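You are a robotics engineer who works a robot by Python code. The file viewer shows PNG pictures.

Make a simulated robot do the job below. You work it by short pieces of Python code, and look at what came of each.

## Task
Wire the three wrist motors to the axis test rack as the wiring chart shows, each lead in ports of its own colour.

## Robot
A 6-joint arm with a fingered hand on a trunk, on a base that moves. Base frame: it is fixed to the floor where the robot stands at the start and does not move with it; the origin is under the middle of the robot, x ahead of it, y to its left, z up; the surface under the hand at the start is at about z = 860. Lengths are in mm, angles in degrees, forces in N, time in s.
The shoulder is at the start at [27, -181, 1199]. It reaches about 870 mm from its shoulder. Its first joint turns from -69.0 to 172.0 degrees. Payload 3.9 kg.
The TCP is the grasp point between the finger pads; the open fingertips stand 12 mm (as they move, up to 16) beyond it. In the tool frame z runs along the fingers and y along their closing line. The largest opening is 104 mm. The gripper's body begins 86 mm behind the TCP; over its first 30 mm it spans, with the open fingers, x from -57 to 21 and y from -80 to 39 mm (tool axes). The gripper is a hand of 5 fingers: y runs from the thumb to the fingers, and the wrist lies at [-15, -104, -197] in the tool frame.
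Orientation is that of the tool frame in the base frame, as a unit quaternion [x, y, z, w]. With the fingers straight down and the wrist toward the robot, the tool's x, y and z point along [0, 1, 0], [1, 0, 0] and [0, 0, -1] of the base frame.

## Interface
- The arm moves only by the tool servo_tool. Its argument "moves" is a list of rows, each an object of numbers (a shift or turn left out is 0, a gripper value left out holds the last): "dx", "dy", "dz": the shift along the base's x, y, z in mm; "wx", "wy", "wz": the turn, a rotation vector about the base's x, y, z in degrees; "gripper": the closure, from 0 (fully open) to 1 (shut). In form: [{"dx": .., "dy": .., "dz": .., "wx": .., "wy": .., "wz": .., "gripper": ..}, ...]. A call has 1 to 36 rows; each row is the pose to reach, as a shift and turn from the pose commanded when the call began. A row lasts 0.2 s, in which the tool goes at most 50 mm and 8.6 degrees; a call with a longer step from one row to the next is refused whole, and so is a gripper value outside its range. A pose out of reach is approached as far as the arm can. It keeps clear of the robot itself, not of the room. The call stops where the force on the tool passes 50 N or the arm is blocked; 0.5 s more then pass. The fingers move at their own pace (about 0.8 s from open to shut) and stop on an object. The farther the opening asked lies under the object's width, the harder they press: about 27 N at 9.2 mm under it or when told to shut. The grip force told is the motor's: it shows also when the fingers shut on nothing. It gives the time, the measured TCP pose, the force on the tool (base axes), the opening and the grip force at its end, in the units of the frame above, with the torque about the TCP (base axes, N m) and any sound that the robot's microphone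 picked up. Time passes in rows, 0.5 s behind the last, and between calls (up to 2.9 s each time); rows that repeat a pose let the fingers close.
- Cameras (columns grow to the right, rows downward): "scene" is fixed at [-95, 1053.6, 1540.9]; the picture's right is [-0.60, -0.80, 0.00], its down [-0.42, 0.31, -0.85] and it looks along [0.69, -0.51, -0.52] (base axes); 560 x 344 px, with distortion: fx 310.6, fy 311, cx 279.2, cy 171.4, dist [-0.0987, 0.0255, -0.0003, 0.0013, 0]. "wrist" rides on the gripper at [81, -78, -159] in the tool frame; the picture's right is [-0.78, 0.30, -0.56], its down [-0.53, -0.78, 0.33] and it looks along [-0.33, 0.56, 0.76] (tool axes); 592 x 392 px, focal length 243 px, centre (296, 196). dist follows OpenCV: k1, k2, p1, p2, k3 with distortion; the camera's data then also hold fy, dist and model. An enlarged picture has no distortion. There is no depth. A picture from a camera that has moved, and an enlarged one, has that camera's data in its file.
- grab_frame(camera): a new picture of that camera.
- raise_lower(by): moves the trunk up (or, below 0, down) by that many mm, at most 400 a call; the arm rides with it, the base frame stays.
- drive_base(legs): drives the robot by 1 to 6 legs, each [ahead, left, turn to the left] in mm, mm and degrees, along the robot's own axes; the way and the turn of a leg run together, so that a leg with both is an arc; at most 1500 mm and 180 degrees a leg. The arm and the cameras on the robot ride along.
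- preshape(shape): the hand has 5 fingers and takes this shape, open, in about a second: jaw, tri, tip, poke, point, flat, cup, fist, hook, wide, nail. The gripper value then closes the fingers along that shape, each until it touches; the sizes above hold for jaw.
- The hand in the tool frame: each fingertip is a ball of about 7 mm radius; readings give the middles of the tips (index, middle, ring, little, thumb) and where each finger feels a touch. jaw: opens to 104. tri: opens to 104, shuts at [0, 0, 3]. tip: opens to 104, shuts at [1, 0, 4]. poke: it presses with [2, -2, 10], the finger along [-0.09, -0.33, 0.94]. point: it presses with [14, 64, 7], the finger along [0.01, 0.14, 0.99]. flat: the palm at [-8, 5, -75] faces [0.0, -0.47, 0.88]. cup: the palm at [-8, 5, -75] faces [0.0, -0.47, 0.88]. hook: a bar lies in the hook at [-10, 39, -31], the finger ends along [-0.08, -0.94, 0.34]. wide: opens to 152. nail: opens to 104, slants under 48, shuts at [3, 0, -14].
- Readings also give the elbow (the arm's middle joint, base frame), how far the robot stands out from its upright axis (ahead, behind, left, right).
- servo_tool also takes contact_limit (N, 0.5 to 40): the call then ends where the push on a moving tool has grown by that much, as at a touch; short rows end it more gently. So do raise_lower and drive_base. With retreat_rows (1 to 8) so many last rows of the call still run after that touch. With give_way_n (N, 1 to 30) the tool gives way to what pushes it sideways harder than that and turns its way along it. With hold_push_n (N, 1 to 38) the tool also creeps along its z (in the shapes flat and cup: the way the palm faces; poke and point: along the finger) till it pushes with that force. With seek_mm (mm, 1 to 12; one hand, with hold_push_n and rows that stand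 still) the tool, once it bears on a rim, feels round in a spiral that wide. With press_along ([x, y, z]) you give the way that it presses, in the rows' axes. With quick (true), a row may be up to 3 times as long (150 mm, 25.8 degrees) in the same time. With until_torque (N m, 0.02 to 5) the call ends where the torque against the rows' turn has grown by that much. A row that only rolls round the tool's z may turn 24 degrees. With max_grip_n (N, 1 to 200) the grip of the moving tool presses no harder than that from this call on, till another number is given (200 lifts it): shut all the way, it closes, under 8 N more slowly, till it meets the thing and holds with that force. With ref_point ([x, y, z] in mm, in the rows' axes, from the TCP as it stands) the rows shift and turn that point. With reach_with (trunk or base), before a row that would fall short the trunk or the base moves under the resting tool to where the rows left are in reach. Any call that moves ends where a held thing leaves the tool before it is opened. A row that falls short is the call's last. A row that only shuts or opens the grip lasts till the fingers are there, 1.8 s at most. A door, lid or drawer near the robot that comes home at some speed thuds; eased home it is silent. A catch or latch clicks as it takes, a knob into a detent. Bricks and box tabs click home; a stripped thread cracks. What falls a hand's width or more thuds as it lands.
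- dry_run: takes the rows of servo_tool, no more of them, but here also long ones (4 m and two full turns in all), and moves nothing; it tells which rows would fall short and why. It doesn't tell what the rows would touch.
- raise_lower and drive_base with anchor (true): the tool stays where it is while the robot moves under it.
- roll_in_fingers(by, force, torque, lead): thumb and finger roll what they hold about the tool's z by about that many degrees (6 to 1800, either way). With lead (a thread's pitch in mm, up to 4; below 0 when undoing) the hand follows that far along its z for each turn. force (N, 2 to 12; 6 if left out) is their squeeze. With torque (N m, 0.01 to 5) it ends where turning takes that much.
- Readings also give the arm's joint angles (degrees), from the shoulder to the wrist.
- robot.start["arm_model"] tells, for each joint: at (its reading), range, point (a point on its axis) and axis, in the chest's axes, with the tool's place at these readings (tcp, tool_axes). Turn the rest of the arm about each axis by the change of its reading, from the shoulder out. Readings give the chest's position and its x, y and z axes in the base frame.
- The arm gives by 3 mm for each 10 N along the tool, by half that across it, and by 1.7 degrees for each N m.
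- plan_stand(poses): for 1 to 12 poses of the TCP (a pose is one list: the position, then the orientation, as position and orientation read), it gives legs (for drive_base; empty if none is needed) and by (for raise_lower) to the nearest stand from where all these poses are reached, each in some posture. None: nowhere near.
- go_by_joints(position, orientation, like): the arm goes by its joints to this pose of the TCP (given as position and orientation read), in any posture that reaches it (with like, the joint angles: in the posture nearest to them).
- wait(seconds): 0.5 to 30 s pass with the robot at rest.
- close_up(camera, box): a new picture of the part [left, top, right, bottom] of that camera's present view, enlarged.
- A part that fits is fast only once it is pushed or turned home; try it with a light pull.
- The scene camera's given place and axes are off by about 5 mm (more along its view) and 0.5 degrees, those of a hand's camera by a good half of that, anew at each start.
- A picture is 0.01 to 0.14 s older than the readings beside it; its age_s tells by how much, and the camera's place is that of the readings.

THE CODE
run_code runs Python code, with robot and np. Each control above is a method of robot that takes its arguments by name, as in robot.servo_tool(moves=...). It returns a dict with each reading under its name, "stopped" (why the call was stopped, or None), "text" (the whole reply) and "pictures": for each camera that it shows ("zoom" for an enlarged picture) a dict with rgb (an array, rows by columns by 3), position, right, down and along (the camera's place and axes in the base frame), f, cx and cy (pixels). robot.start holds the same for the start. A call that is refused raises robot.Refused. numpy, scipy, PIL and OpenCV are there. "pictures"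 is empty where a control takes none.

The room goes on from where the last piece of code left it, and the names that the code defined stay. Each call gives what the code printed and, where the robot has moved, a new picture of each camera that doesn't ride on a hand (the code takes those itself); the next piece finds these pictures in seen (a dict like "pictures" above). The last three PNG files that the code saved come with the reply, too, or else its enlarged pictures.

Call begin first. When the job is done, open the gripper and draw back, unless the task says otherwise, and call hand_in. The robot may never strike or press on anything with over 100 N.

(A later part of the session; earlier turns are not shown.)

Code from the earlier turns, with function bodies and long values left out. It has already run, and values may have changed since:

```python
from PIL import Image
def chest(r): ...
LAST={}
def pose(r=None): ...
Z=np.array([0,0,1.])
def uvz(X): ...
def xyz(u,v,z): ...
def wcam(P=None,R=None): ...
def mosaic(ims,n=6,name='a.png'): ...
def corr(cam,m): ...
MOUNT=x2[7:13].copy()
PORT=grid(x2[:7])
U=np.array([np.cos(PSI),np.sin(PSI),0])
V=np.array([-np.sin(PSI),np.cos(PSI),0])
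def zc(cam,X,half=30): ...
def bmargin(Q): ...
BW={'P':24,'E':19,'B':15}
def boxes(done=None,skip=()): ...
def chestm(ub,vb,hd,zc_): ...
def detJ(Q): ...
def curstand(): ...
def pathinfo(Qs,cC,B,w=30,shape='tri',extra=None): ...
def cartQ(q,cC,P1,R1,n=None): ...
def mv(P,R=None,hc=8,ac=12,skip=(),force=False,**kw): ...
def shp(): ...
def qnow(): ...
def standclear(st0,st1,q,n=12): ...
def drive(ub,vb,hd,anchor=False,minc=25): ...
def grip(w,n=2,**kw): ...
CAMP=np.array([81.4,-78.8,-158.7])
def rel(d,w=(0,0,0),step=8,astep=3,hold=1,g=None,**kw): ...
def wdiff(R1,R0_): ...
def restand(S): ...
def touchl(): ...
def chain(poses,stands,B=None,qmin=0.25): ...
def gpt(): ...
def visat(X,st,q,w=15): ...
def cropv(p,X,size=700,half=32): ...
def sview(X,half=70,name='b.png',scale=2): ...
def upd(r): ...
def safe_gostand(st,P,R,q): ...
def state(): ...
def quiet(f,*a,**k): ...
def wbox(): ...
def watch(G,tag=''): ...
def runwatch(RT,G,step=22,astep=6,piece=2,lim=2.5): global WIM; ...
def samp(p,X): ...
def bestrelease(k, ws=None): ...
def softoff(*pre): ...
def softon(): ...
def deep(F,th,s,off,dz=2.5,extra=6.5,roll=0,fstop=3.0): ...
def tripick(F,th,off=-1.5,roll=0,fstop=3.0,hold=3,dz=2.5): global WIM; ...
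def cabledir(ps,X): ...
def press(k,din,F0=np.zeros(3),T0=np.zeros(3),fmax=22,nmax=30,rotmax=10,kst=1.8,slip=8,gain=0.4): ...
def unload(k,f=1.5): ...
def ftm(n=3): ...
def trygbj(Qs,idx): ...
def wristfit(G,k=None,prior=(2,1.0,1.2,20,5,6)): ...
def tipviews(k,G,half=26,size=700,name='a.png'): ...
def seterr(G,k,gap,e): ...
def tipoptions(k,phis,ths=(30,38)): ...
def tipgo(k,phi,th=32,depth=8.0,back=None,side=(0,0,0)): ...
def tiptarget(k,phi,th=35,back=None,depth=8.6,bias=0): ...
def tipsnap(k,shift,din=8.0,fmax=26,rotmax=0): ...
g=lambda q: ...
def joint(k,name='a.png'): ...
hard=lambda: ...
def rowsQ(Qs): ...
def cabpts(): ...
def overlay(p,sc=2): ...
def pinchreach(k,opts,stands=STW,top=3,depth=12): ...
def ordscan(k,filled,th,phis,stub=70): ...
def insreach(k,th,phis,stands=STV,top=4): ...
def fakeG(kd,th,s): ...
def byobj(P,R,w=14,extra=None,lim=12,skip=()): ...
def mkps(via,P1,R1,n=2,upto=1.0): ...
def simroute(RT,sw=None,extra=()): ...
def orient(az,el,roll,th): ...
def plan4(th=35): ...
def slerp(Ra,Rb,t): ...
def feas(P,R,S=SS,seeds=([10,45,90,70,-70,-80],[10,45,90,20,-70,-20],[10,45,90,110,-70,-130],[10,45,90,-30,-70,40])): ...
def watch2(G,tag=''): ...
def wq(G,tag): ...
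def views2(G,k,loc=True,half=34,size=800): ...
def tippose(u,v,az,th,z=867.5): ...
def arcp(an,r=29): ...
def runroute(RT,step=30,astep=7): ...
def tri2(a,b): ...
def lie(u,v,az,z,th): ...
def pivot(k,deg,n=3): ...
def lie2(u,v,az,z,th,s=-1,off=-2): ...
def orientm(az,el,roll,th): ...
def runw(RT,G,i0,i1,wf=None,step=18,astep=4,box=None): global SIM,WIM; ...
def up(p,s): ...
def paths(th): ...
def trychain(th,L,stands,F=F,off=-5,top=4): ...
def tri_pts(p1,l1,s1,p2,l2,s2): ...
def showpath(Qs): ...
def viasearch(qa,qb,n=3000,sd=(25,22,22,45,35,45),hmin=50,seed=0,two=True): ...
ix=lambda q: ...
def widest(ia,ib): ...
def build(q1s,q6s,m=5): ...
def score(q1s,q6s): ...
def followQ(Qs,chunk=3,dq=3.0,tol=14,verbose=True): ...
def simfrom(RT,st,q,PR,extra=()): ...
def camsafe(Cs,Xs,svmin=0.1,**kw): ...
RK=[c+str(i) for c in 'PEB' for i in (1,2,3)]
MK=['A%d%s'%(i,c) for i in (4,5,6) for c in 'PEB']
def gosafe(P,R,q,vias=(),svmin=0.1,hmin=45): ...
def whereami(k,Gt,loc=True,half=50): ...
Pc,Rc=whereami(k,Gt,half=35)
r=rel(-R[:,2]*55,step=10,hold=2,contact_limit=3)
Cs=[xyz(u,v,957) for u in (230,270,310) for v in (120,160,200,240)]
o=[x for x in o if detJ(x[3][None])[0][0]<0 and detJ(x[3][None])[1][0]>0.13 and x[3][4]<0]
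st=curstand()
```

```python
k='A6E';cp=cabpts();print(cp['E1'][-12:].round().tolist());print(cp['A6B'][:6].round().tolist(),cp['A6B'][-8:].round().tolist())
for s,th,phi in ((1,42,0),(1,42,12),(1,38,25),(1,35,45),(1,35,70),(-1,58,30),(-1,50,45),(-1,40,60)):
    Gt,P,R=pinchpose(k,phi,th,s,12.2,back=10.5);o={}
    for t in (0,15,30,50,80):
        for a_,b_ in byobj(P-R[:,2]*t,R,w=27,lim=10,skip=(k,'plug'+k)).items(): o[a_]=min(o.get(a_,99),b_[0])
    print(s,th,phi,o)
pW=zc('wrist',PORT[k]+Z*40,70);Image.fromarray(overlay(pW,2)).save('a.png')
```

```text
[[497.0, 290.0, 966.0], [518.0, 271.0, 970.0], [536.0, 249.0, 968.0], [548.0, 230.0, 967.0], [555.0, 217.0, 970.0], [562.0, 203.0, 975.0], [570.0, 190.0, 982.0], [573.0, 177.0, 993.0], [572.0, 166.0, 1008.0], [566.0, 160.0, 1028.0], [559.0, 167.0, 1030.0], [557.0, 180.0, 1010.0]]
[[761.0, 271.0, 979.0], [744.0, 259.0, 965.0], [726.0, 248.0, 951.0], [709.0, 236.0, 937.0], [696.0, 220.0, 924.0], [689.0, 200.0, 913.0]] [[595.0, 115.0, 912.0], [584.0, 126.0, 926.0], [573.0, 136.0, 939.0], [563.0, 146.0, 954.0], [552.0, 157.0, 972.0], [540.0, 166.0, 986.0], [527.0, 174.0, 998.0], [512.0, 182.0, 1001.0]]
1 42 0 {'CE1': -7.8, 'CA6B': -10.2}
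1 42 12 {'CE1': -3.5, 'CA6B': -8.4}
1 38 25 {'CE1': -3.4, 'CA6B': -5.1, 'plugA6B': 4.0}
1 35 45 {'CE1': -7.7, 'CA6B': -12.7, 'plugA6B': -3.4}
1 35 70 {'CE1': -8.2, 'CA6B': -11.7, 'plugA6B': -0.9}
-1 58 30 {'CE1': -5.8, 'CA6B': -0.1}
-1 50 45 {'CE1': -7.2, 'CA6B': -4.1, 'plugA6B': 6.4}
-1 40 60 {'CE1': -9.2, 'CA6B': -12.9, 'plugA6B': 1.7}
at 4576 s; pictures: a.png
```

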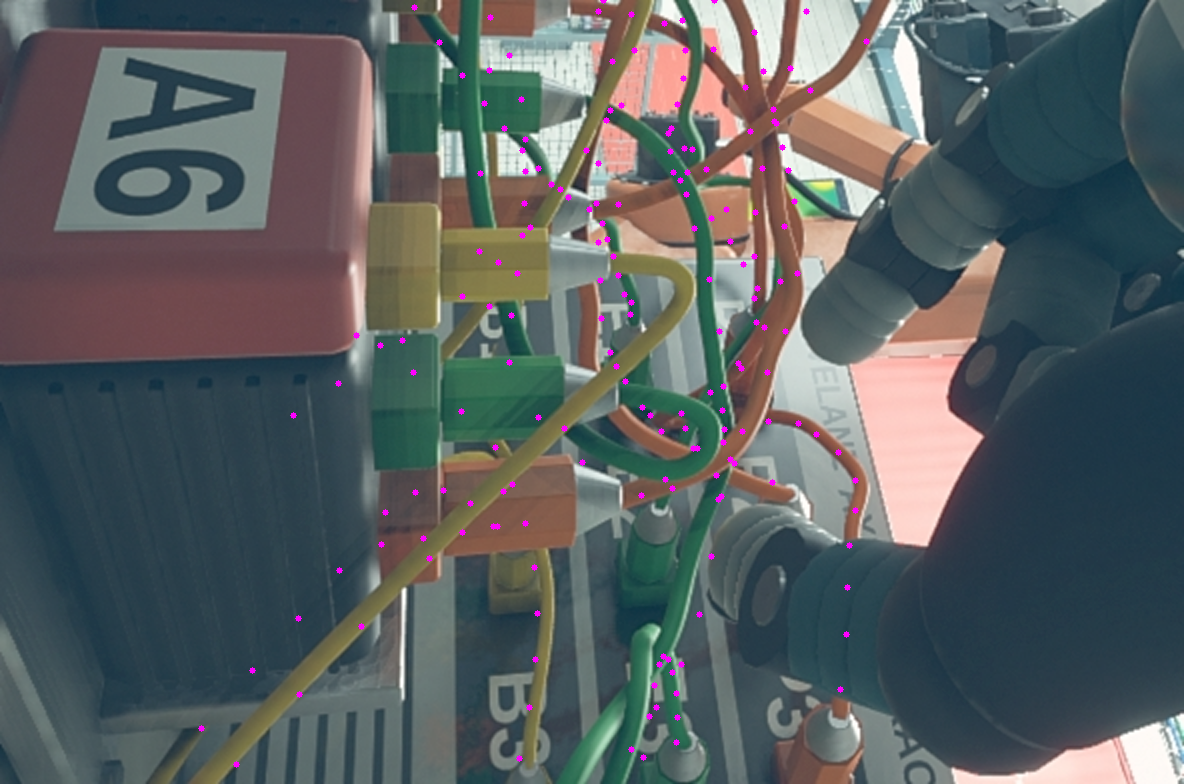

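```python
Gt,P,R=pinchpose(k,30,58,-1,12.2,back=9.5)
S7=[(u,v,h,z) for u in (-250.,-220.,-180.,-130.) for v in (350.,425.,500.,560.) for h in (10.,20.,30.) for z in (1270.,1340.)]
A=[a for a in chain([(P-R[:,2]*110,R),(P,R)],S7) if a['det']<0 and a['qs'][0][4]<0]
for a in A[:8]: print(a['st'],round(a['qual'],2),a['qs'][0].round(),a['qs'][1].round(),visat(PORT[k]+Z*15,np.array(a['st']),a['qs'][1]))
for t in (0,20,45,80,110): print(t,byobj(P-R[:,2]*t,R,w=27,lim=15,skip=(k,'plug'+k)))
print(qnow(),curstand())
```

```text
(-180.0, 560.0, 20.0, 1340.0) 1.49 [ 11.  55.  90.  21. -68.  95.] [ 25.  36.  66.   5. -56.  85.] True
(-180.0, 500.0, 20.0, 1340.0) 1.49 [ 16.  44.  94.  11. -76.  92.] [ 26.  29.  70.  -3. -60.  87.] True
(-220.0, 560.0, 20.0, 1270.0) 1.49 [ 31.  50.  83.  19. -76.  82.] [ 39.  36.  61.   5. -61.  77.] True
(-220.0, 425.0, 30.0, 1340.0) 1.45 [ 12.  50.  95.  11. -79. 104.] [ 24.  33.  69.  -5. -63.  96.] True
(-250.0, 425.0, 30.0, 1340.0) 1.41 [ 20.  45.  86.   7. -76.  96.] [ 32.  31.  57.  -7. -58.  93.] True
(-180.0, 560.0, 10.0, 1270.0) 1.35 [ 39.  34.  85.   9. -81.  72.] [ 42.  24.  65.  -1. -64.  72.] True
(-220.0, 500.0, 20.0, 1270.0) 1.3 [ 33.  42.  87.  10. -83.  82.] [ 39.  30.  65.  -2. -66.  81.] True
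(-220.0, 500.0, 20.0, 1340.0) 1.29 [ 27.  38.  82.   7. -73.  85.] [ 37.  27.  54.  -6. -54.  84.] True
0 {'CE1': (-5.4, 'CE1_26', 0), 'CA6B': (-0.7, 'CA6B_18', 1)}
20 {'CE1': (-5.4, 'CE1_28', 2), 'CA6B': (1.6, 'CA6B_19', 0), 'plugA6B': (14.7, 'plugA6B', 9)}
45 {'CE1': (0.4, 'CE1_29', 0), 'CA6B': (5.7, 'CA6B_21', 8)}
80 {}
110 {}
[   5.3   61.8   53.5  158.8  -64.3 -160.1] (np.float64(-245.86151460026213), np.float64(373.6910430268099), np.float64(24.89130625796307), 1336.9)
at 4576 s; pictures: none, as the robot has not moved
```

```python
a=[x for x in A if tuple(x['st'])==(-220.,425.,30.,1340.)][0];st=np.array(a['st']);cC=chestm(*st)
Pp=P-R[:,2]*110+xyz(-30,-10,30);qp=cartQ(a['qs'][0],cC,Pp,R)[-1];print(qp)
I=pathinfo(qp[None],chest(LAST),boxes(),LAST['grip_width'],shp(),None);print(uvz(I['P'][0]),I['hand'],I['arm'],I['self'])
grip(BW['E']+8,3,max_grip_n=200)
gosafe(I['P'][0],I['R'][0],qp)
drive(*st[:3],minc=30);print(uvz(pose()[0]),uvz(Pp),qnow())
mv(P-R[:,2]*100,R,step=15,hc=5);r=mv(P-R[:,2]*55,R,step=10,hc=-2,skip=(k,'plug'+k),contact_limit=3);print(r['stopped'],uvz(LAST['force']));upd(robot.wait(seconds=0.5))
Pc,Rc=whereami(k,Gt);print('to pinch',uvz(P-Pc),'rest',uvz(P-Pc-R[:,2]*((P-Pc)@R[:,2])),wdiff(R,Rc))
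```

```text
[ -2.5  67.7 106.   23.  -77.8 119.3]
[ 414.9   34.5 1101.2] [171.5] [274.8] [216.7]
Traceback (most recent call last):
  File "code656", line 5, in <module>
    gosafe(I['P'][0],I['R'][0],qp)
    ~~~~~~^^^^^^^^^^^^^^^^^^^^^^^^
  File "code634", line 16, in gosafe
    if best is None: raise RuntimeError('no safe path')
                     ^^^^^^^^^^^^^^^^^^^^^^^^^^^^^^^^^^
RuntimeError: no safe path
at 4577 s; pictures: scene
```

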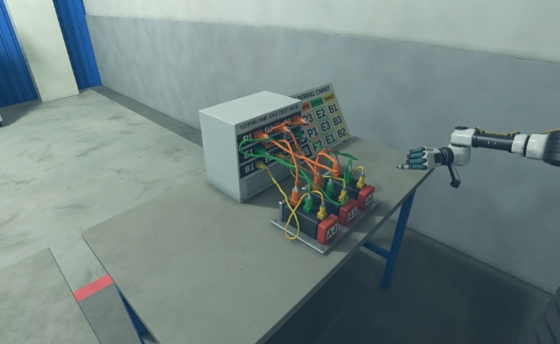

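```python
print(detJ(qp[None]),detJ(a['qs'][0][None]),detJ(qnow()[None]))
qp=a['qs'][0].copy();I=pathinfo(qp[None],chest(LAST),boxes(),LAST['grip_width'],shp(),None);print(uvz(I['P'][0]),I['hand'],I['arm'],I['self'])
gosafe(I['P'][0],I['R'][0],qp)
drive(*st[:3],minc=25);print(uvz(pose()[0]),uvz(P-R[:,2]*110),qnow())
mv(P-R[:,2]*100,R,step=15,hc=5);r=mv(P-R[:,2]*55,R,step=10,hc=-2,skip=(k,'plug'+k),contact_limit=3);print(r['stopped'],uvz(LAST['force']));upd(robot.wait(seconds=0.5))
Pc,Rc=whereami(k,Gt);print('to pinch',uvz(P-Pc),'rest',uvz(P-Pc-R[:,2]*((P-Pc)@R[:,2])),wdiff(R,Rc))
```

```text
(array([-0.2]), array([0.1])) (array([-0.6]), array([0.2])) (array([-0.7]), array([0.2]))
[ 445.6   41.9 1071.2] [136.6] [232.1] [164.5]
go [ 12.  50.  95.  11. -79. 104.] hand 98 arm 166 self 165 sv 0.18
stand [-223.   425.8   30.2 1337.5]
[ 497.6  155.  1070. ] [ 504.   157.  1077.2] [ 10.8  51.1  95.7  12.1 -78.7 104.4]
None [ 0.  -1.   0.7]
  loc [] tcp shift [0. 0. 0.] sd [9. 9. 9.] rms 0.00
tcp (camera-fixed) [ 528.2  174.2 1028.4] odometry [ 528.4  173.7 1028.7]
to pinch [ 26.3  12.  -44.5] rest [ 2.  -2.1  0.4] [-0.1  0.1 -0. ]
at 4602 s; pictures: scene, a.png
```

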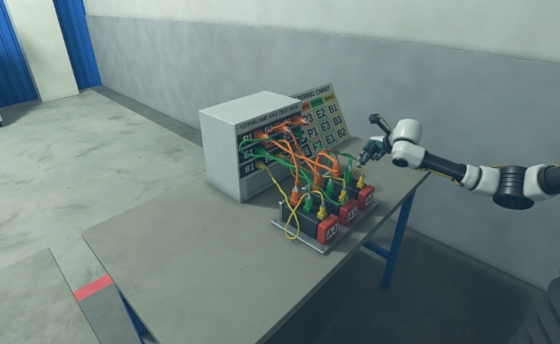

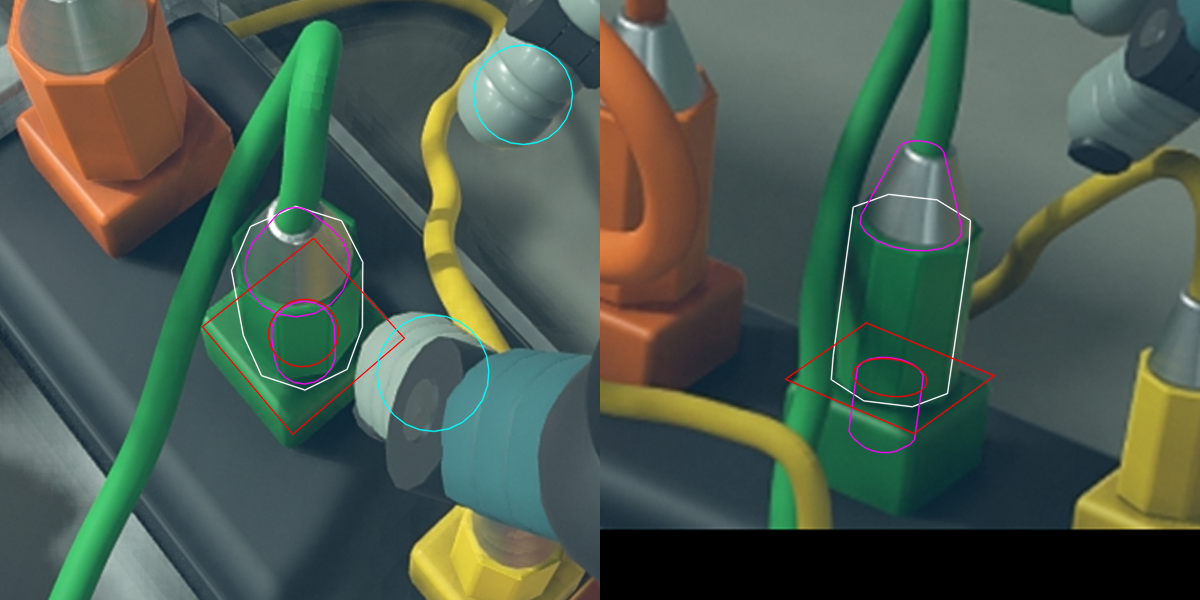

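```python
r=rel((P-Pc)-R[:,2]*22-V*0.8,step=4,contact_limit=3);upd(robot.wait(seconds=0.5));print(r['stopped'],uvz(LAST['mean force']),touchl())
if not r['stopped']:
    r=rel(R[:,2]*22,step=4,contact_limit=3);upd(robot.wait(seconds=0.5));print(r['stopped'],uvz(LAST['mean force']),touchl())
Pc,Rc=whereami(k,Gt,half=40);print('to pinch',uvz(P-Pc),state())
```

```text
None [ 0.2  0.3 -0.1] []
None [ 0.4 -0.   0.1] []
  loc [] tcp shift [0. 0. 0.] sd [9. 9. 9.] rms 0.00
tcp (camera-fixed) [551.8 183.8 985.3] odometry [553.9 184.9 986.6]
to pinch [ 2.7  2.4 -1.4] gf 0.0 w 27.8 I [ 0.2 21.5  4.1] M [ -9.1  -4.7 -47. ] T [  0.3 -20.6   3.6]
at 4608 s; pictures: scene, a.png
```

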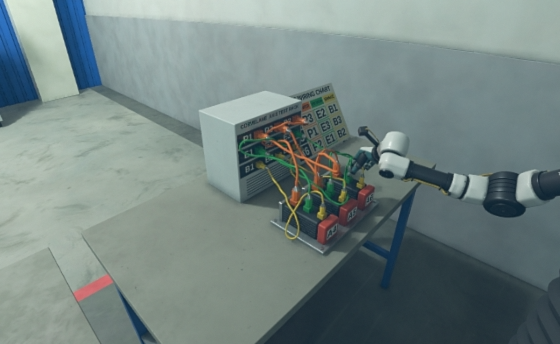

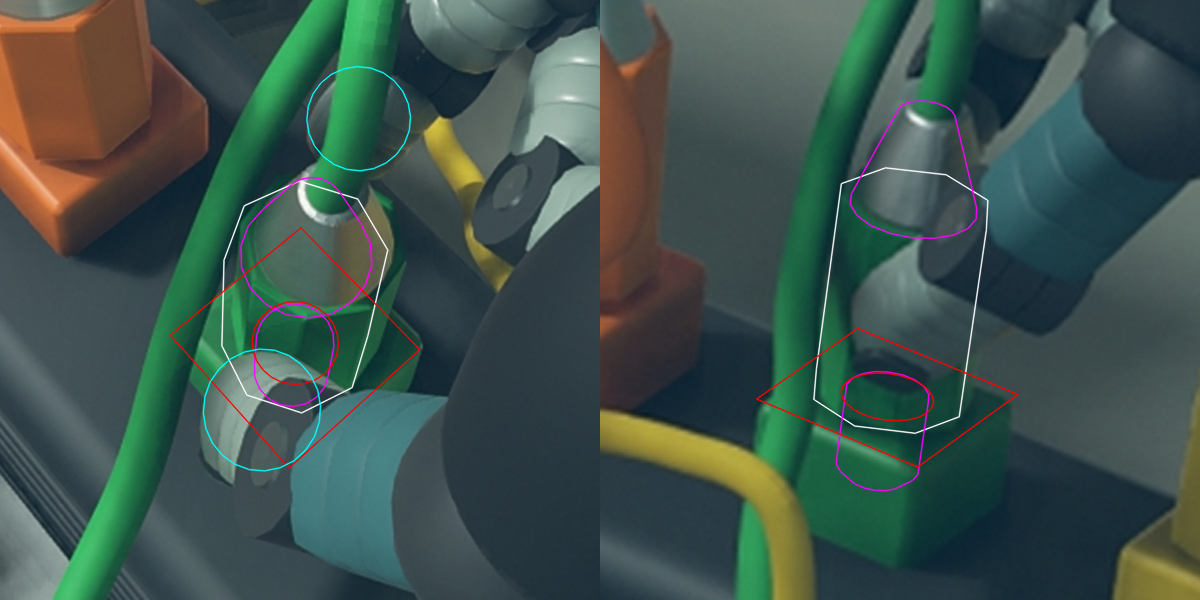

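```python
rel(-Z*2.2+V*0.5,hold=2)
F0,T0=pinch();sn=press3(k,F0,T0,fmax=11.5,nhi=3,nmax=14,gain=0.35,ymax=5,step=1.0)
i1=cropv(zc('scene',PORT[k]+Z*12,14),PORT[k]+Z*12,600,28)['rgb']
unl(k);grip(BW['E']+3,2,max_grip_n=200);grip(BW['E']+8,2);print('  open',uvz(LAST['mean force']),touchl())
r=rel(-R[:,2]*50,step=4,hold=2,contact_limit=3);print(r['stopped'],uvz(LAST['force']),touchl())
i2=cropv(zc('scene',PORT[k]+Z*12,14),PORT[k]+Z*12,600,28)['rgb'];mosaic([(255*(i/255.)**0.7).astype('uint8') for i in (i1,i2)],name='a.png')
r=rel(-R[:,2]*55,step=10,hold=2,contact_limit=3);print(r['stopped'],uvz(LAST['force']),touchl(),uvz(pose()[0]),qnow())
```

```text
gf 12.6 w 12.5 I [ 1.  15.7  4.4] M [ -9.5  -2.1 -59.2] T [  0.2 -14.8   3. ] [1.1 0.5 0.9] ['touch: [[-0.1, 11.7, 3.1], -, -, -, [-1.5, -10.2, 2.1]]']
   1.0 (-0.9) Fax  2.7 Fy  0.1 Fa  1.8 | Fe y -0.1 a  1.9 | y  0.0 gf 27 w 11.0 x [0.7 0.2] 
   2.0 (-0.8) Fax  4.0 Fy -0.6 Fa  1.5 | Fe y -0.3 a  2.1 | y  0.0 gf 27 w 11.0 x [0.7 0.2] 
   3.0 (-0.7) Fax  5.2 Fy -0.4 Fa  2.0 | Fe y -0.8 a  2.5 | y  0.0 gf 27 w 11.1 x [0.7 0.2] 
   4.0 (-0.5) Fax  6.3 Fy -0.7 Fa  1.0 | Fe y -0.2 a  2.1 | y -0.3 gf 27 w 11.1 x [0.7 0.4] 
   5.0 ( 0.6) Fax  6.2 Fy -0.6 Fa  1.4 | Fe y  0.5 a  1.7 | y -0.3 gf 27 w 11.1 x [0.7 0.4] 
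   6.0 (-0.1) Fax  8.6 Fy -0.8 Fa  0.8 | Fe y -1.1 a  2.0 | y -0.3 gf 27 w 11.1 x [0.7 0.4] 
   7.0 ( 0.1) Fax  9.7 Fy  0.2 Fa  0.9 | Fe y -0.4 a  2.2 | y -0.6 gf 27 w 11.3 x [0.7 0.4] 
   7.4 ( 0.4) Fax  9.8 Fy  0.1 Fa  1.1 | Fe y -0.1 a  1.4 | y -0.6 gf 27 w 11.3 x [0.7 0.4] 
   7.8 ( 0.6) Fax 10.1 Fy -1.0 Fa  0.7 | Fe y -0.8 a  2.1 | y -0.6 gf 27 w 11.3 x [0.7 0.4] 
  unloaded [3.3 0.9 0.4] gf 27.1 w 10.9 I [ 0.7 14.2  4.5] M [ -9.5  -2.1 -59.2] T [  0.4 -13.4   4.4]
  open [-0.2 -0.  -0.1] []
None [0.8 0.6 0.1] []
None [ 0.3 -0.2 -0.3] [] [ 505.7  157.3 1072.5] [ 13.8  48.5  93.6   9.5 -79.2 101.8]
at 4642 s; pictures: scene, a.png
```

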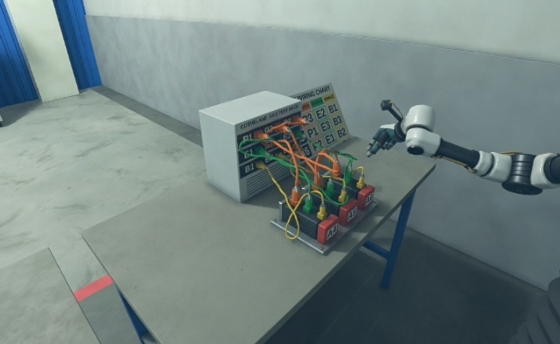

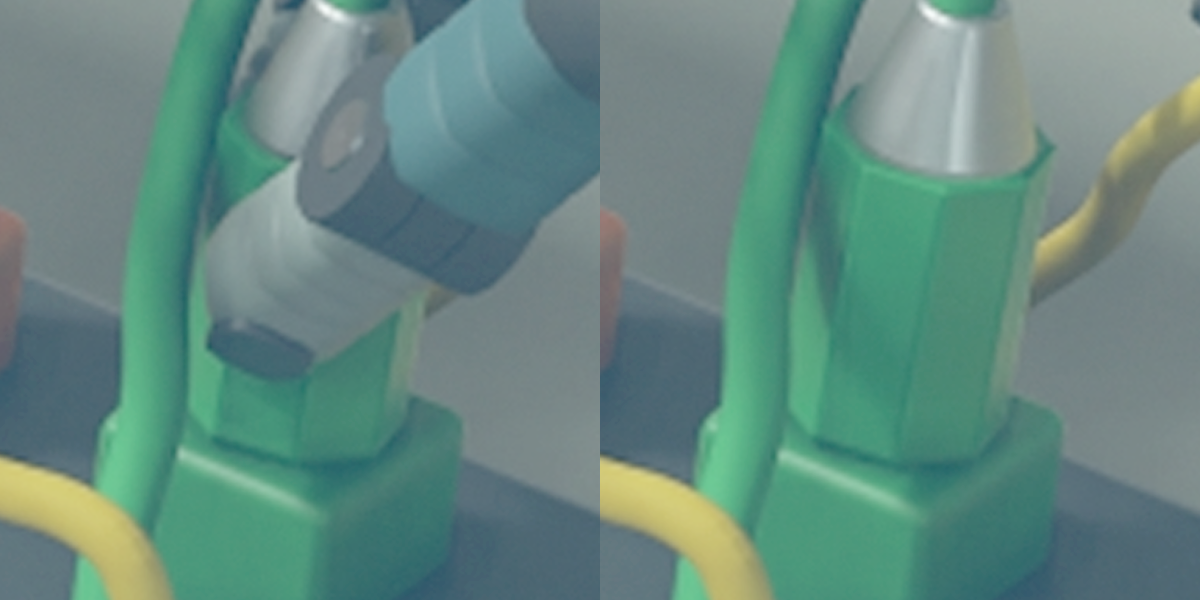

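```python
Cs=[xyz(u,v,958) for u in (280,330,380) for v in (-40,0,40)]
o=camplan(Cs,[PORT[x] for x in ('A6P','A6B','A5P','A5B')],n=3000,top=200,hmin=45)
o=[x for x in o if detJ(x[3][None])[0][0]<0 and detJ(x[3][None])[1][0]>0.13 and x[3][4]<0 and bmargin(x[3])>10]
for sc,P_,R_,q,h in o[:5]: print(uvz(P_+R_@CAMP).round(),uvz(P_).round(),q.round(),round(h))
sc,P_,R_,q,h=o[0];gosafe(P_,R_,q);c_=uvz(corr(wcam(),MOUNT)['position']);rel(Z*(956.6-c_[2]),hold=2);print(uvz(corr(wcam(),MOUNT)['position']));ims=gaps(['A6P','A6E','A6B','A5P','A5E','A5B'],size=600)
```

```text
cam cands 1009 54 [(144, [280.0, 0.0, 958.0], 55), (299, [280.0, 40.0, 958.0], 88), (304, [280.0, 40.0, 958.0], 61)]
[280.   0. 958.] [377. 169. 973.] [ -27.   60.   71. -153.  -38.   32.] 55
go [ -27.   60.   71. -153.  -38.   32.] hand 43 arm 146 self 160 sv 0.22
[283.7  -2.9 956.2]
at 4656 s; pictures: scene, a.png
```

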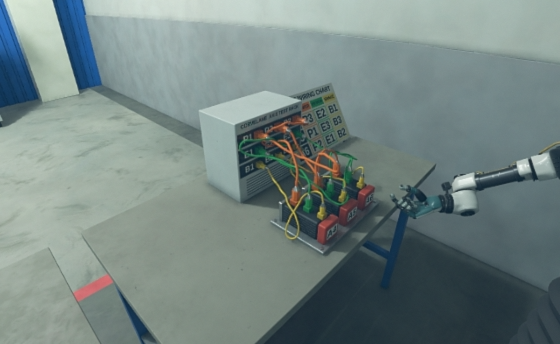

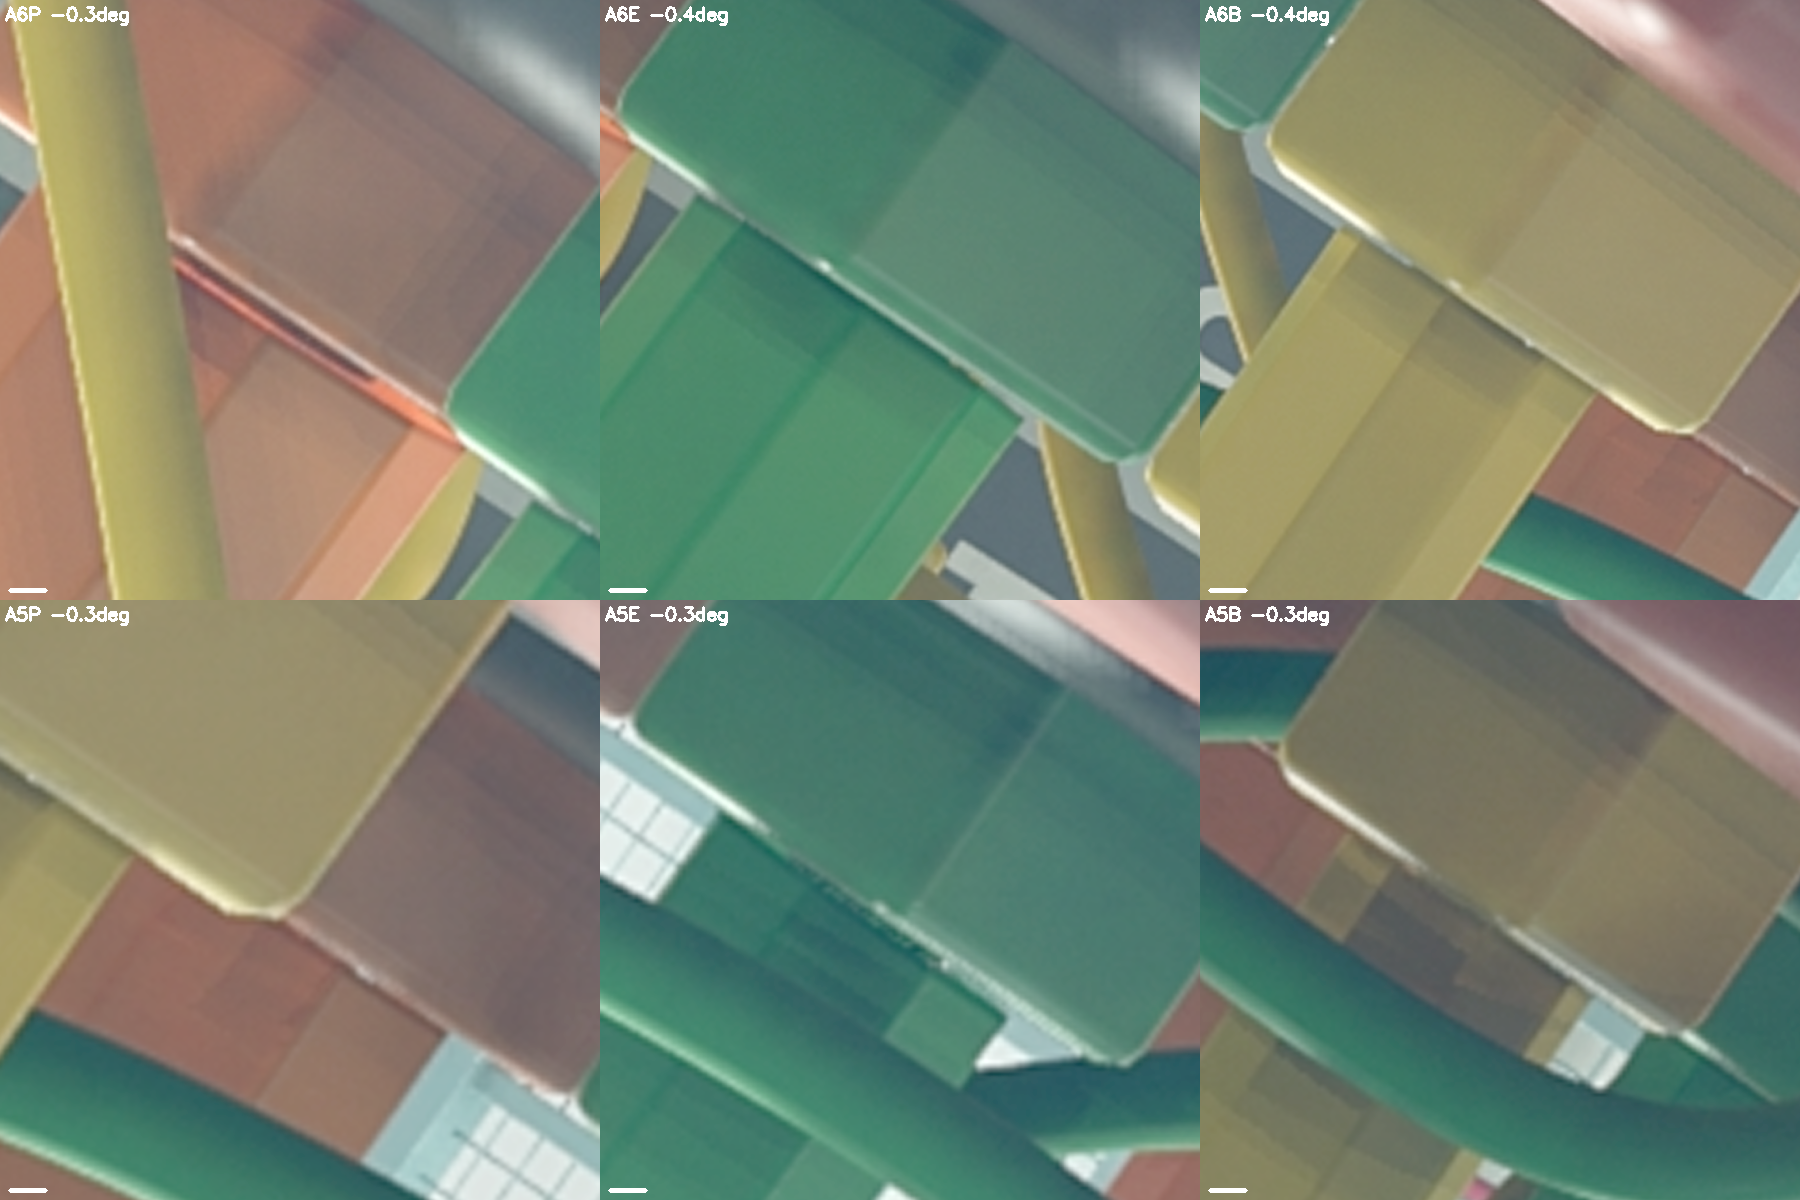

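```python
k='P2'
S8=[(u,v,h,z) for u in (-75.,-40.,0.,40.) for v in (350.,425.,500.,575.) for h in (0.,15.,30.) for z in (1270.,1340.)]
for th,phi in ((58,20),(58,35),(50,35),(65,30)):
    Gt,P,R=pinchpose(k,phi,th,-1,12.3,back=11);o={}
    for t in (0,15,30,50,80,110):
        for a_,b_ in byobj(P-R[:,2]*t,R,w=32,lim=12,skip=(k,'plug'+k)).items(): o[a_]=min(o.get(a_,99),b_[0])
    A=[a for a in chain([(P-R[:,2]*110,R),(P,R)],S8) if a['det']<0 and a['qs'][0][4]<0]
    print(th,phi,o,[(a['st'],round(float(a['qual']),2),a['qs'][0].round().tolist(),visat(PORT[k]-U*25,np.array(a['st']),a['qs'][1])) for a in A[:3]])
```

```text
58 20 {'CA4P': -3.9, 'CA6P': 9.7} [((0.0, 500.0, 15.0, 1340.0), 1.31, [18.0, 56.0, 96.0, 99.0, -42.0, -93.0], True), ((40.0, 575.0, 0.0, 1270.0), 1.31, [41.0, 40.0, 89.0, 91.0, -67.0, -92.0], True), ((0.0, 425.0, 15.0, 1340.0), 1.31, [21.0, 42.0, 103.0, 76.0, -47.0, -80.0], True)]
58 35 {'CE1': 8.2, 'CA5E': 0.6, 'CA4P': -10.5, 'CA6P': 1.6} [((0.0, 500.0, 15.0, 1340.0), 0.91, [17.0, 58.0, 86.0, 128.0, -38.0, -110.0], True), ((40.0, 500.0, 0.0, 1340.0), 0.91, [30.0, 33.0, 88.0, 99.0, -55.0, -98.0], True), ((-40.0, 350.0, 15.0, 1340.0), 0.91, [28.0, 29.0, 91.0, 81.0, -42.0, -87.0], True)]
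50 35 {'CA4P': -11.8, 'CA6P': 11.0} [((0.0, 425.0, 15.0, 1340.0), 1.07, [25.0, 47.0, 90.0, 103.0, -47.0, -88.0], True), ((40.0, 500.0, 15.0, 1340.0), 1.07, [13.0, 66.0, 88.0, 134.0, -42.0, -105.0], True), ((-40.0, 350.0, 15.0, 1270.0), 1.06, [41.0, 33.0, 89.0, 80.0, -56.0, -73.0], True)]
65 30 {'CA5E': -10.6, 'CA4P': -7.2, 'CA6P': -6.1, 'CE1': 4.5} [((40.0, 575.0, 0.0, 1340.0), 0.72, [28.0, 40.0, 84.0, 110.0, -52.0, -112.0], True), ((-40.0, 425.0, 15.0, 1340.0), 0.71, [22.0, 39.0, 93.0, 91.0, -35.0, -97.0], True), ((-40.0, 425.0, 15.0, 1340.0), 0.71, [22.0, 39.0, 93.0, 91.0, -35.0, -97.0], True)]
at 4656 s; pictures: none, as the robot has not moved
```

```python
Gt,P,R=pinchpose(k,20,58,-1,12.3,back=11);st=np.array([0.,425,15,1340]);cC=chestm(*st)
a=[x for x in chain([(P-R[:,2]*110,R),(P,R)],[tuple(st)]) if x['det']<0 and x['qs'][0][4]<0][0]
Pp=P-R[:,2]*110+xyz(25,0,75);Q=cartQ(a['qs'][0],cC,Pp,R);qp=Q[-1];print(qp,detJ(Q)[1].min(),bmargin(qp))
drive(-285,425,15,minc=30);print(uvz(pose()[0]))
I=pathinfo(qp[None],chest(LAST),boxes(),LAST['grip_width'],shp(),None);print(uvz(I['P'][0]),I['hand'],I['arm'],I['self'])
grip(BW['P']+8,3,max_grip_n=200)
gosafe(I['P'][0],I['R'][0],qp)
print(np.min(standclear(curstand(),tuple(st),qnow())))
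drive(*st[:3],minc=35);print(uvz(pose()[0]),uvz(Pp),qnow())
```

```text
[ 34.3  39.9  98.7  73.  -56.4 -75.9] 0.27002058471583146 45.2983837363266
stand [-283.5  424.3   14.8 1336.8]
[223.1  18.1 967.2]
[ 413.2  248.6 1230.2] [149.3] [287.1] [131.7]
go [ 34.  40.  99.  73. -56. -76.] hand 147 arm 271 self 132 sv 0.22
100.24125671386719
stand [  -2.2  424.1   15.  1337.9]
[ 697.1  251.8 1230. ] [ 706.9  256.5 1234. ] [ 33.3  41.3 100.6  73.1 -56.  -74.2]
at 4677 s; pictures: scene
```

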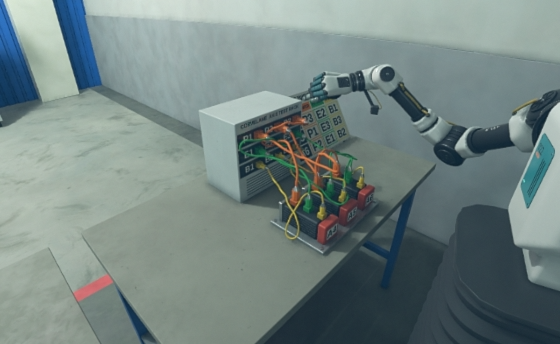

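```python
mv(P-R[:,2]*100,R,step=15,hc=8);r=mv(P-R[:,2]*55,R,step=10,hc=-5,skip=(k,'plug'+k),contact_limit=3);print(r['stopped'],uvz(LAST['force']));upd(robot.wait(seconds=0.5))
Pc,Rc=whereami(k,Gt,half=55);print('to pinch',uvz(P-Pc),'rest',uvz(P-Pc-R[:,2]*((P-Pc)@R[:,2])),wdiff(R,Rc))
p=sview(PORT[k]-U*60+Z*20,26,'b.png')
```

```text
None [0.4 0.4 0.2]
  loc [] tcp shift [0. 0. 0.] sd [9. 9. 9.] rms 0.00
tcp (camera-fixed) [ 727.5  268.  1133.5] odometry [ 727.6  267.5 1133.2]
to pinch [ 47.7   8.4 -29.2] rest [-0.2 -1.8 -1.1] [ 0.   0.2 -0.2]
at 4681 s; pictures: scene, a.png, b.png
```

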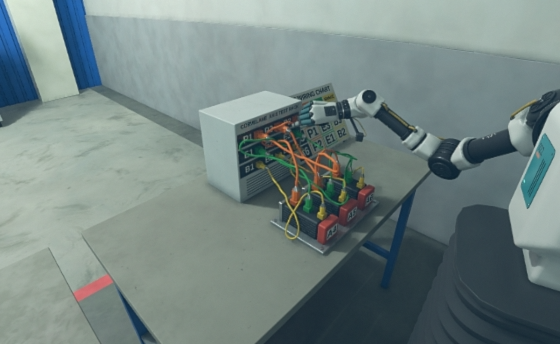

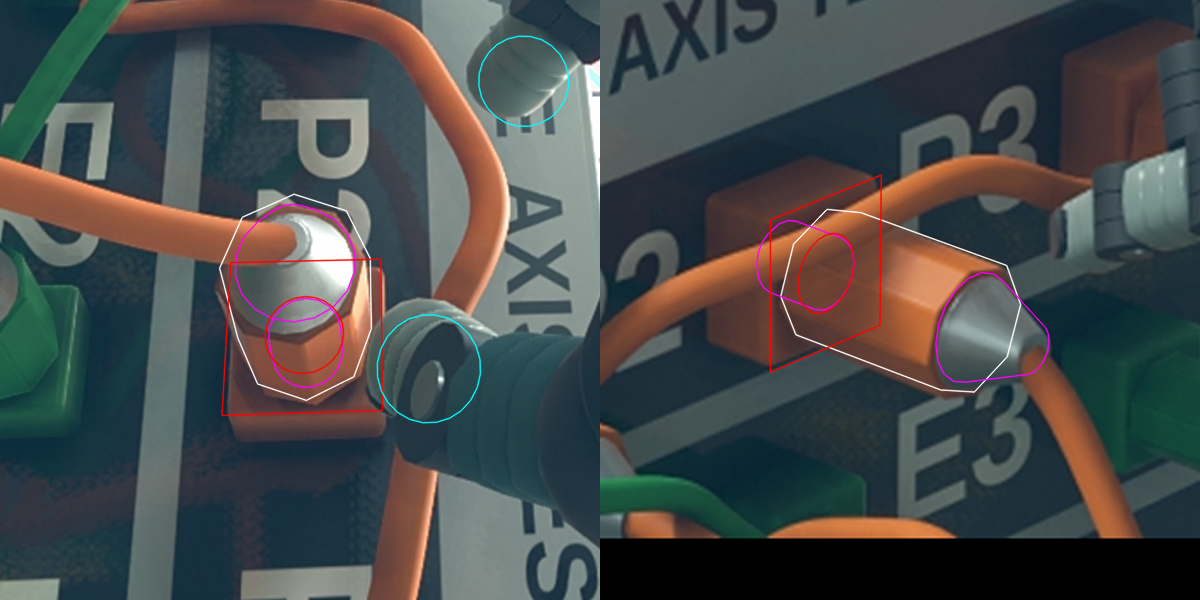

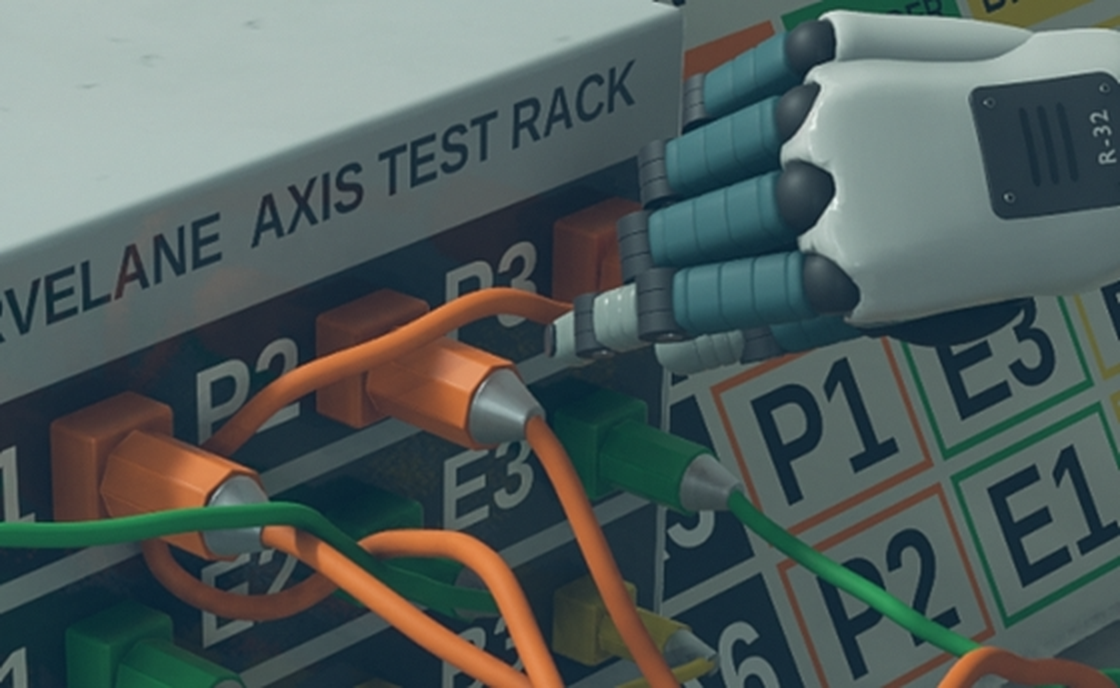

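```python
r=rel((P-Pc)-R[:,2]*28-Z*5-V*1.0,step=4,contact_limit=3);upd(robot.wait(seconds=0.5));print(r['stopped'],uvz(LAST['mean force']),touchl())
if not r['stopped']:
    r=rel(R[:,2]*28+Z*4.5,step=4,contact_limit=3);upd(robot.wait(seconds=0.5));print(r['stopped'],uvz(LAST['mean force']),touchl())
Pc,Rc=whereami(k,Gt,half=45);print('to pinch',uvz(P-Pc),state())
```

```text
None [ 0.1 -0.1  0.5] []
None [-0.   0.1 -0.3] []
  loc [] tcp shift [0. 0. 0.] sd [9. 9. 9.] rms 0.00
tcp (camera-fixed) [ 773.9  275.4 1102.9] odometry [ 774.9  275.5 1103.4]
to pinch [1.3 1.1 1.3] gf 0.0 w 31.3 I [ 0.1 23.   4. ] M [ -7.4  -4.7 -46.6] T [  0.4 -24.2   3.3]
at 4686 s; pictures: scene, a.png
```

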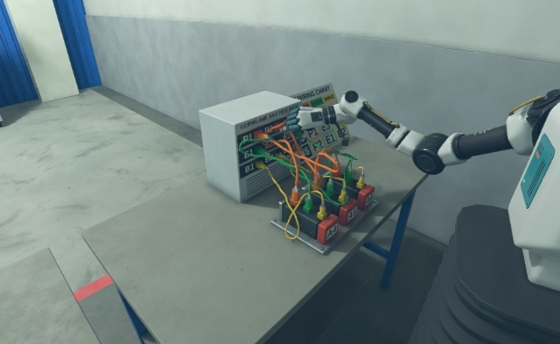

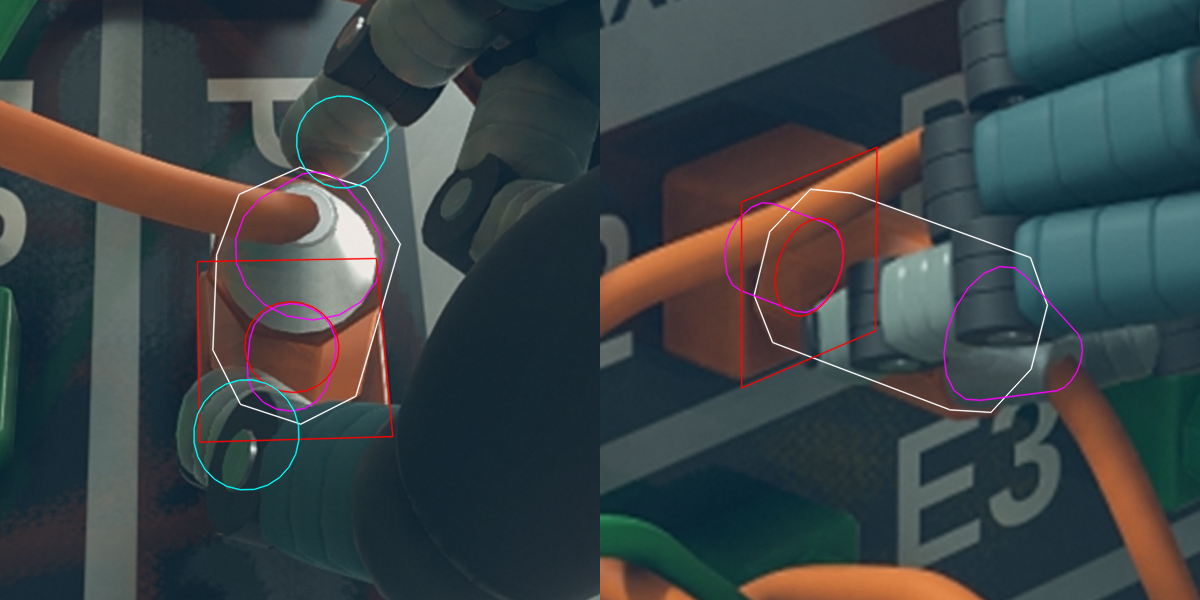

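```python
rel(U*2.0+V*0.6+Z*0.5,hold=2)
F0,T0=pinch();sn=press3(k,F0,T0,fmax=12.5,nhi=3,nmax=14,gain=0.35,ymax=5,step=1.0)
unl(k);grip(BW['P']+3,2,max_grip_n=200);grip(BW['P']+8,2);print('  open',uvz(LAST['mean force']),touchl())
r=rel(-R[:,2]*28-Z*4.5,step=4,hold=2,contact_limit=3);print(r['stopped'],uvz(LAST['force']),touchl())
r=rel(-R[:,2]*30+Z*5,step=5,hold=2,contact_limit=3);print(r['stopped'],uvz(LAST['force']),touchl())
Pc,Rc=whereami(k,Gt,half=45)
r=rel(-R[:,2]*40+Z*30,step=10,hold=2,contact_limit=3);print(r['stopped'],uvz(LAST['force']),touchl(),uvz(pose()[0]),qnow())
```

```text
gf 26.7 w 15.6 I [-0.4 14.7  3.7] M [ -8.3  -1.6 -58.2] T [ -0.4 -17.2   3.2] [-0.1 -0.2  0.1] ['touch: [[0.0, 11.1, 3.5], -, -, -, [-0.2, -12.6, 3.2]]']
   1.0 (-0.6) Fax  2.2 Fy  0.4 Fa  0.1 | Fe y  0.0 a -0.0 | y  0.0 gf 27 w 15.7 x [-0.4 -0.4] 
   2.0 (-0.8) Fax  4.0 Fy  1.2 Fa  0.2 | Fe y  0.9 a -0.3 | y  0.0 gf 27 w 15.7 x [-0.4 -0.5] 
   3.0 (-0.8) Fax  5.4 Fy  0.8 Fa  0.1 | Fe y  0.6 a -0.6 | y  0.3 gf 27 w 15.7 x [-0.4 -1. ] 
   4.0 (-0.9) Fax  6.9 Fy -0.2 Fa -0.4 | Fe y -0.4 a -0.9 | y  0.5 gf 27 w 15.7 x [-0.4 -0.7] 
   5.0 (-0.9) Fax  8.3 Fy  0.6 Fa -0.2 | Fe y -0.2 a -1.0 | y  0.4 gf 27 w 16.0 x [-0.4 -0.7] 
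   6.0 (-1.2) Fax 10.1 Fy  1.1 Fa  0.1 | Fe y  1.1 a -0.4 | y  0.4 gf 27 w 16.0 x [-0.4 -0.7] 
   6.4 (-0.9) Fax 10.2 Fy  1.0 Fa  0.1 | Fe y  0.6 a  0.1 | y  0.8 gf 27 w 16.0 x [-0.4 -0.7] 
   6.8 (-0.9) Fax 10.8 Fy -0.2 Fa -0.1 | Fe y  0.0 a -0.2 | y  1.0 gf 27 w 16.0 x [-0.4  1. ] 
  unloaded [ 1.1 -0.8  1.4] gf 27.3 w 15.5 I [-0.4 14.7  3.7] M [ -8.3  -1.6 -58.2] T [ -0.5 -18.    2.5]
  open [0.1 0.4 0.2] []
None [-0.2 -0.9 -0.2] []
None [-0.1  0.3  0.5] []
  loc [] tcp shift [0. 0. 0.] sd [9. 9. 9.] rms 0.00
tcp (camera-fixed) [ 727.5  265.8 1133.3] odometry [ 728.4  266.3 1133.6]
None [ 0.8  0.3 -0.4] [] [ 692.6  258.2 1184.2] [ 27.8  40.2 100.2  74.6 -51.2 -79.4]
at 4719 s; pictures: scene, a.png
```

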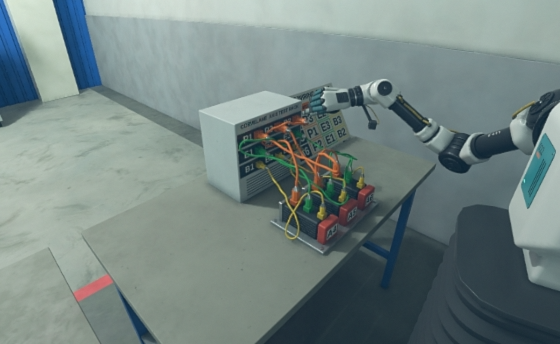

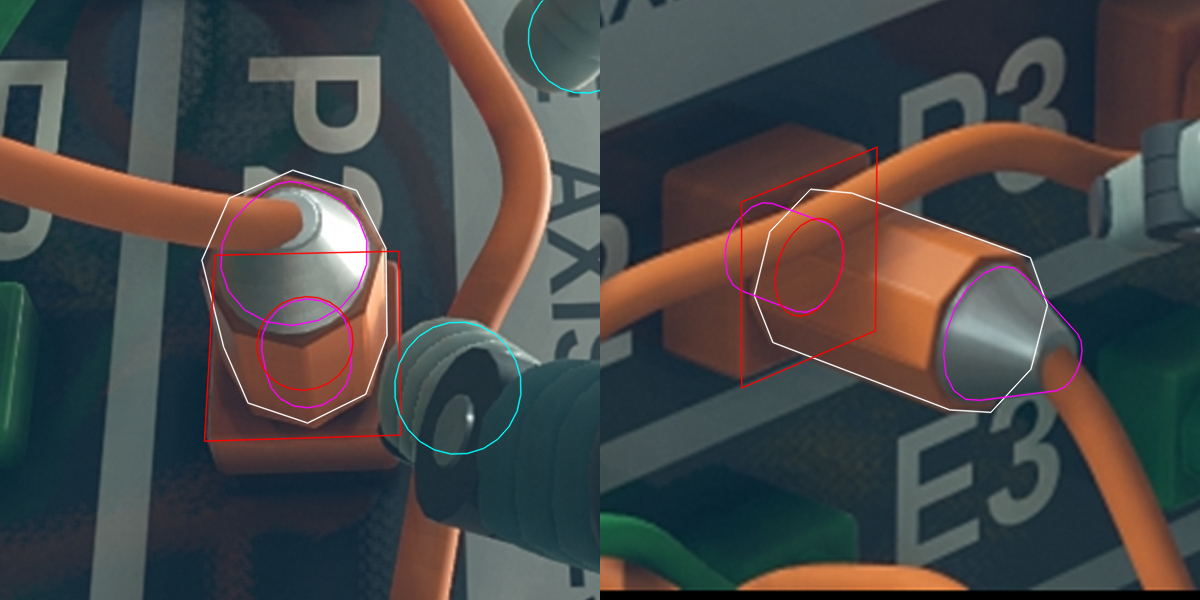

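```python
r=mv(pose()[0]+xyz(0,0,55),step=20,hc=15)
quiet(restand,np.array([40.,350,15,1340]));print(curstand(),qnow())
o=camplan([xyz(806,v,z) for v in (60,100,140,180) for z in (1280,1320,1350)],[PORT[x] for x in ('P1','P3','B1','B3')],n=5000,top=300,hmin=45)
o=[x for x in o if detJ(x[3][None])[0][0]<0 and detJ(x[3][None])[1][0]>0.13 and x[3][4]<0 and bmargin(x[3])>8]
for sc,P_,R_,q,h in o[:5]: print(uvz(P_+R_@CAMP).round(),uvz(P_).round(),q.round(),round(h))
```

```text
(np.float64(38.750497683694725), np.float64(349.4645603337569), np.float64(14.89130625796307), 1336.3) [ 30.7  28.9 114.4  55.8 -62.7 -64. ]
cam cands 615 1 [(189, [806.0, 60.0, 1320.0], 56)]
at 4722 s; pictures: scene
```

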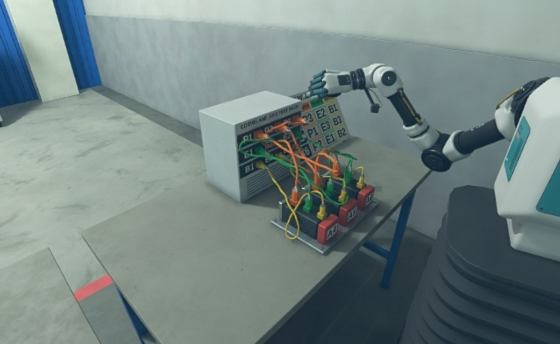

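```python
drive(12,290,15,minc=30)
qp=np.array([76.,14,41,44,-104,124]);I=pathinfo(qp[None],chest(LAST),boxes(),LAST['grip_width'],shp(),None);print(uvz(I['P'][0]),uvz(I['P'][0]+I['R'][0]@CAMP),I['hand'],I['arm'])
gosafe(I['P'][0],I['R'][0],qp,hmin=50)
c_=uvz(corr(wcam(),MOUNT)['position']);rel(U*(806.5-c_[0]),hold=2);print(uvz(corr(wcam(),MOUNT)['position']));ims=gaps(RK,size=420)
```

```text
stand [  11.6  291.7   15.2 1336.7]
[ 743.   247.  1217.6] [ 797.7   92.6 1323.3] [51.1] [152.5]
go [  76.   14.   41.   44. -104.  124.] hand 51 arm 152 self 67 sv 0.13
[ 806.9   94.6 1323.4]
at 4741 s; pictures: scene, a.png
```

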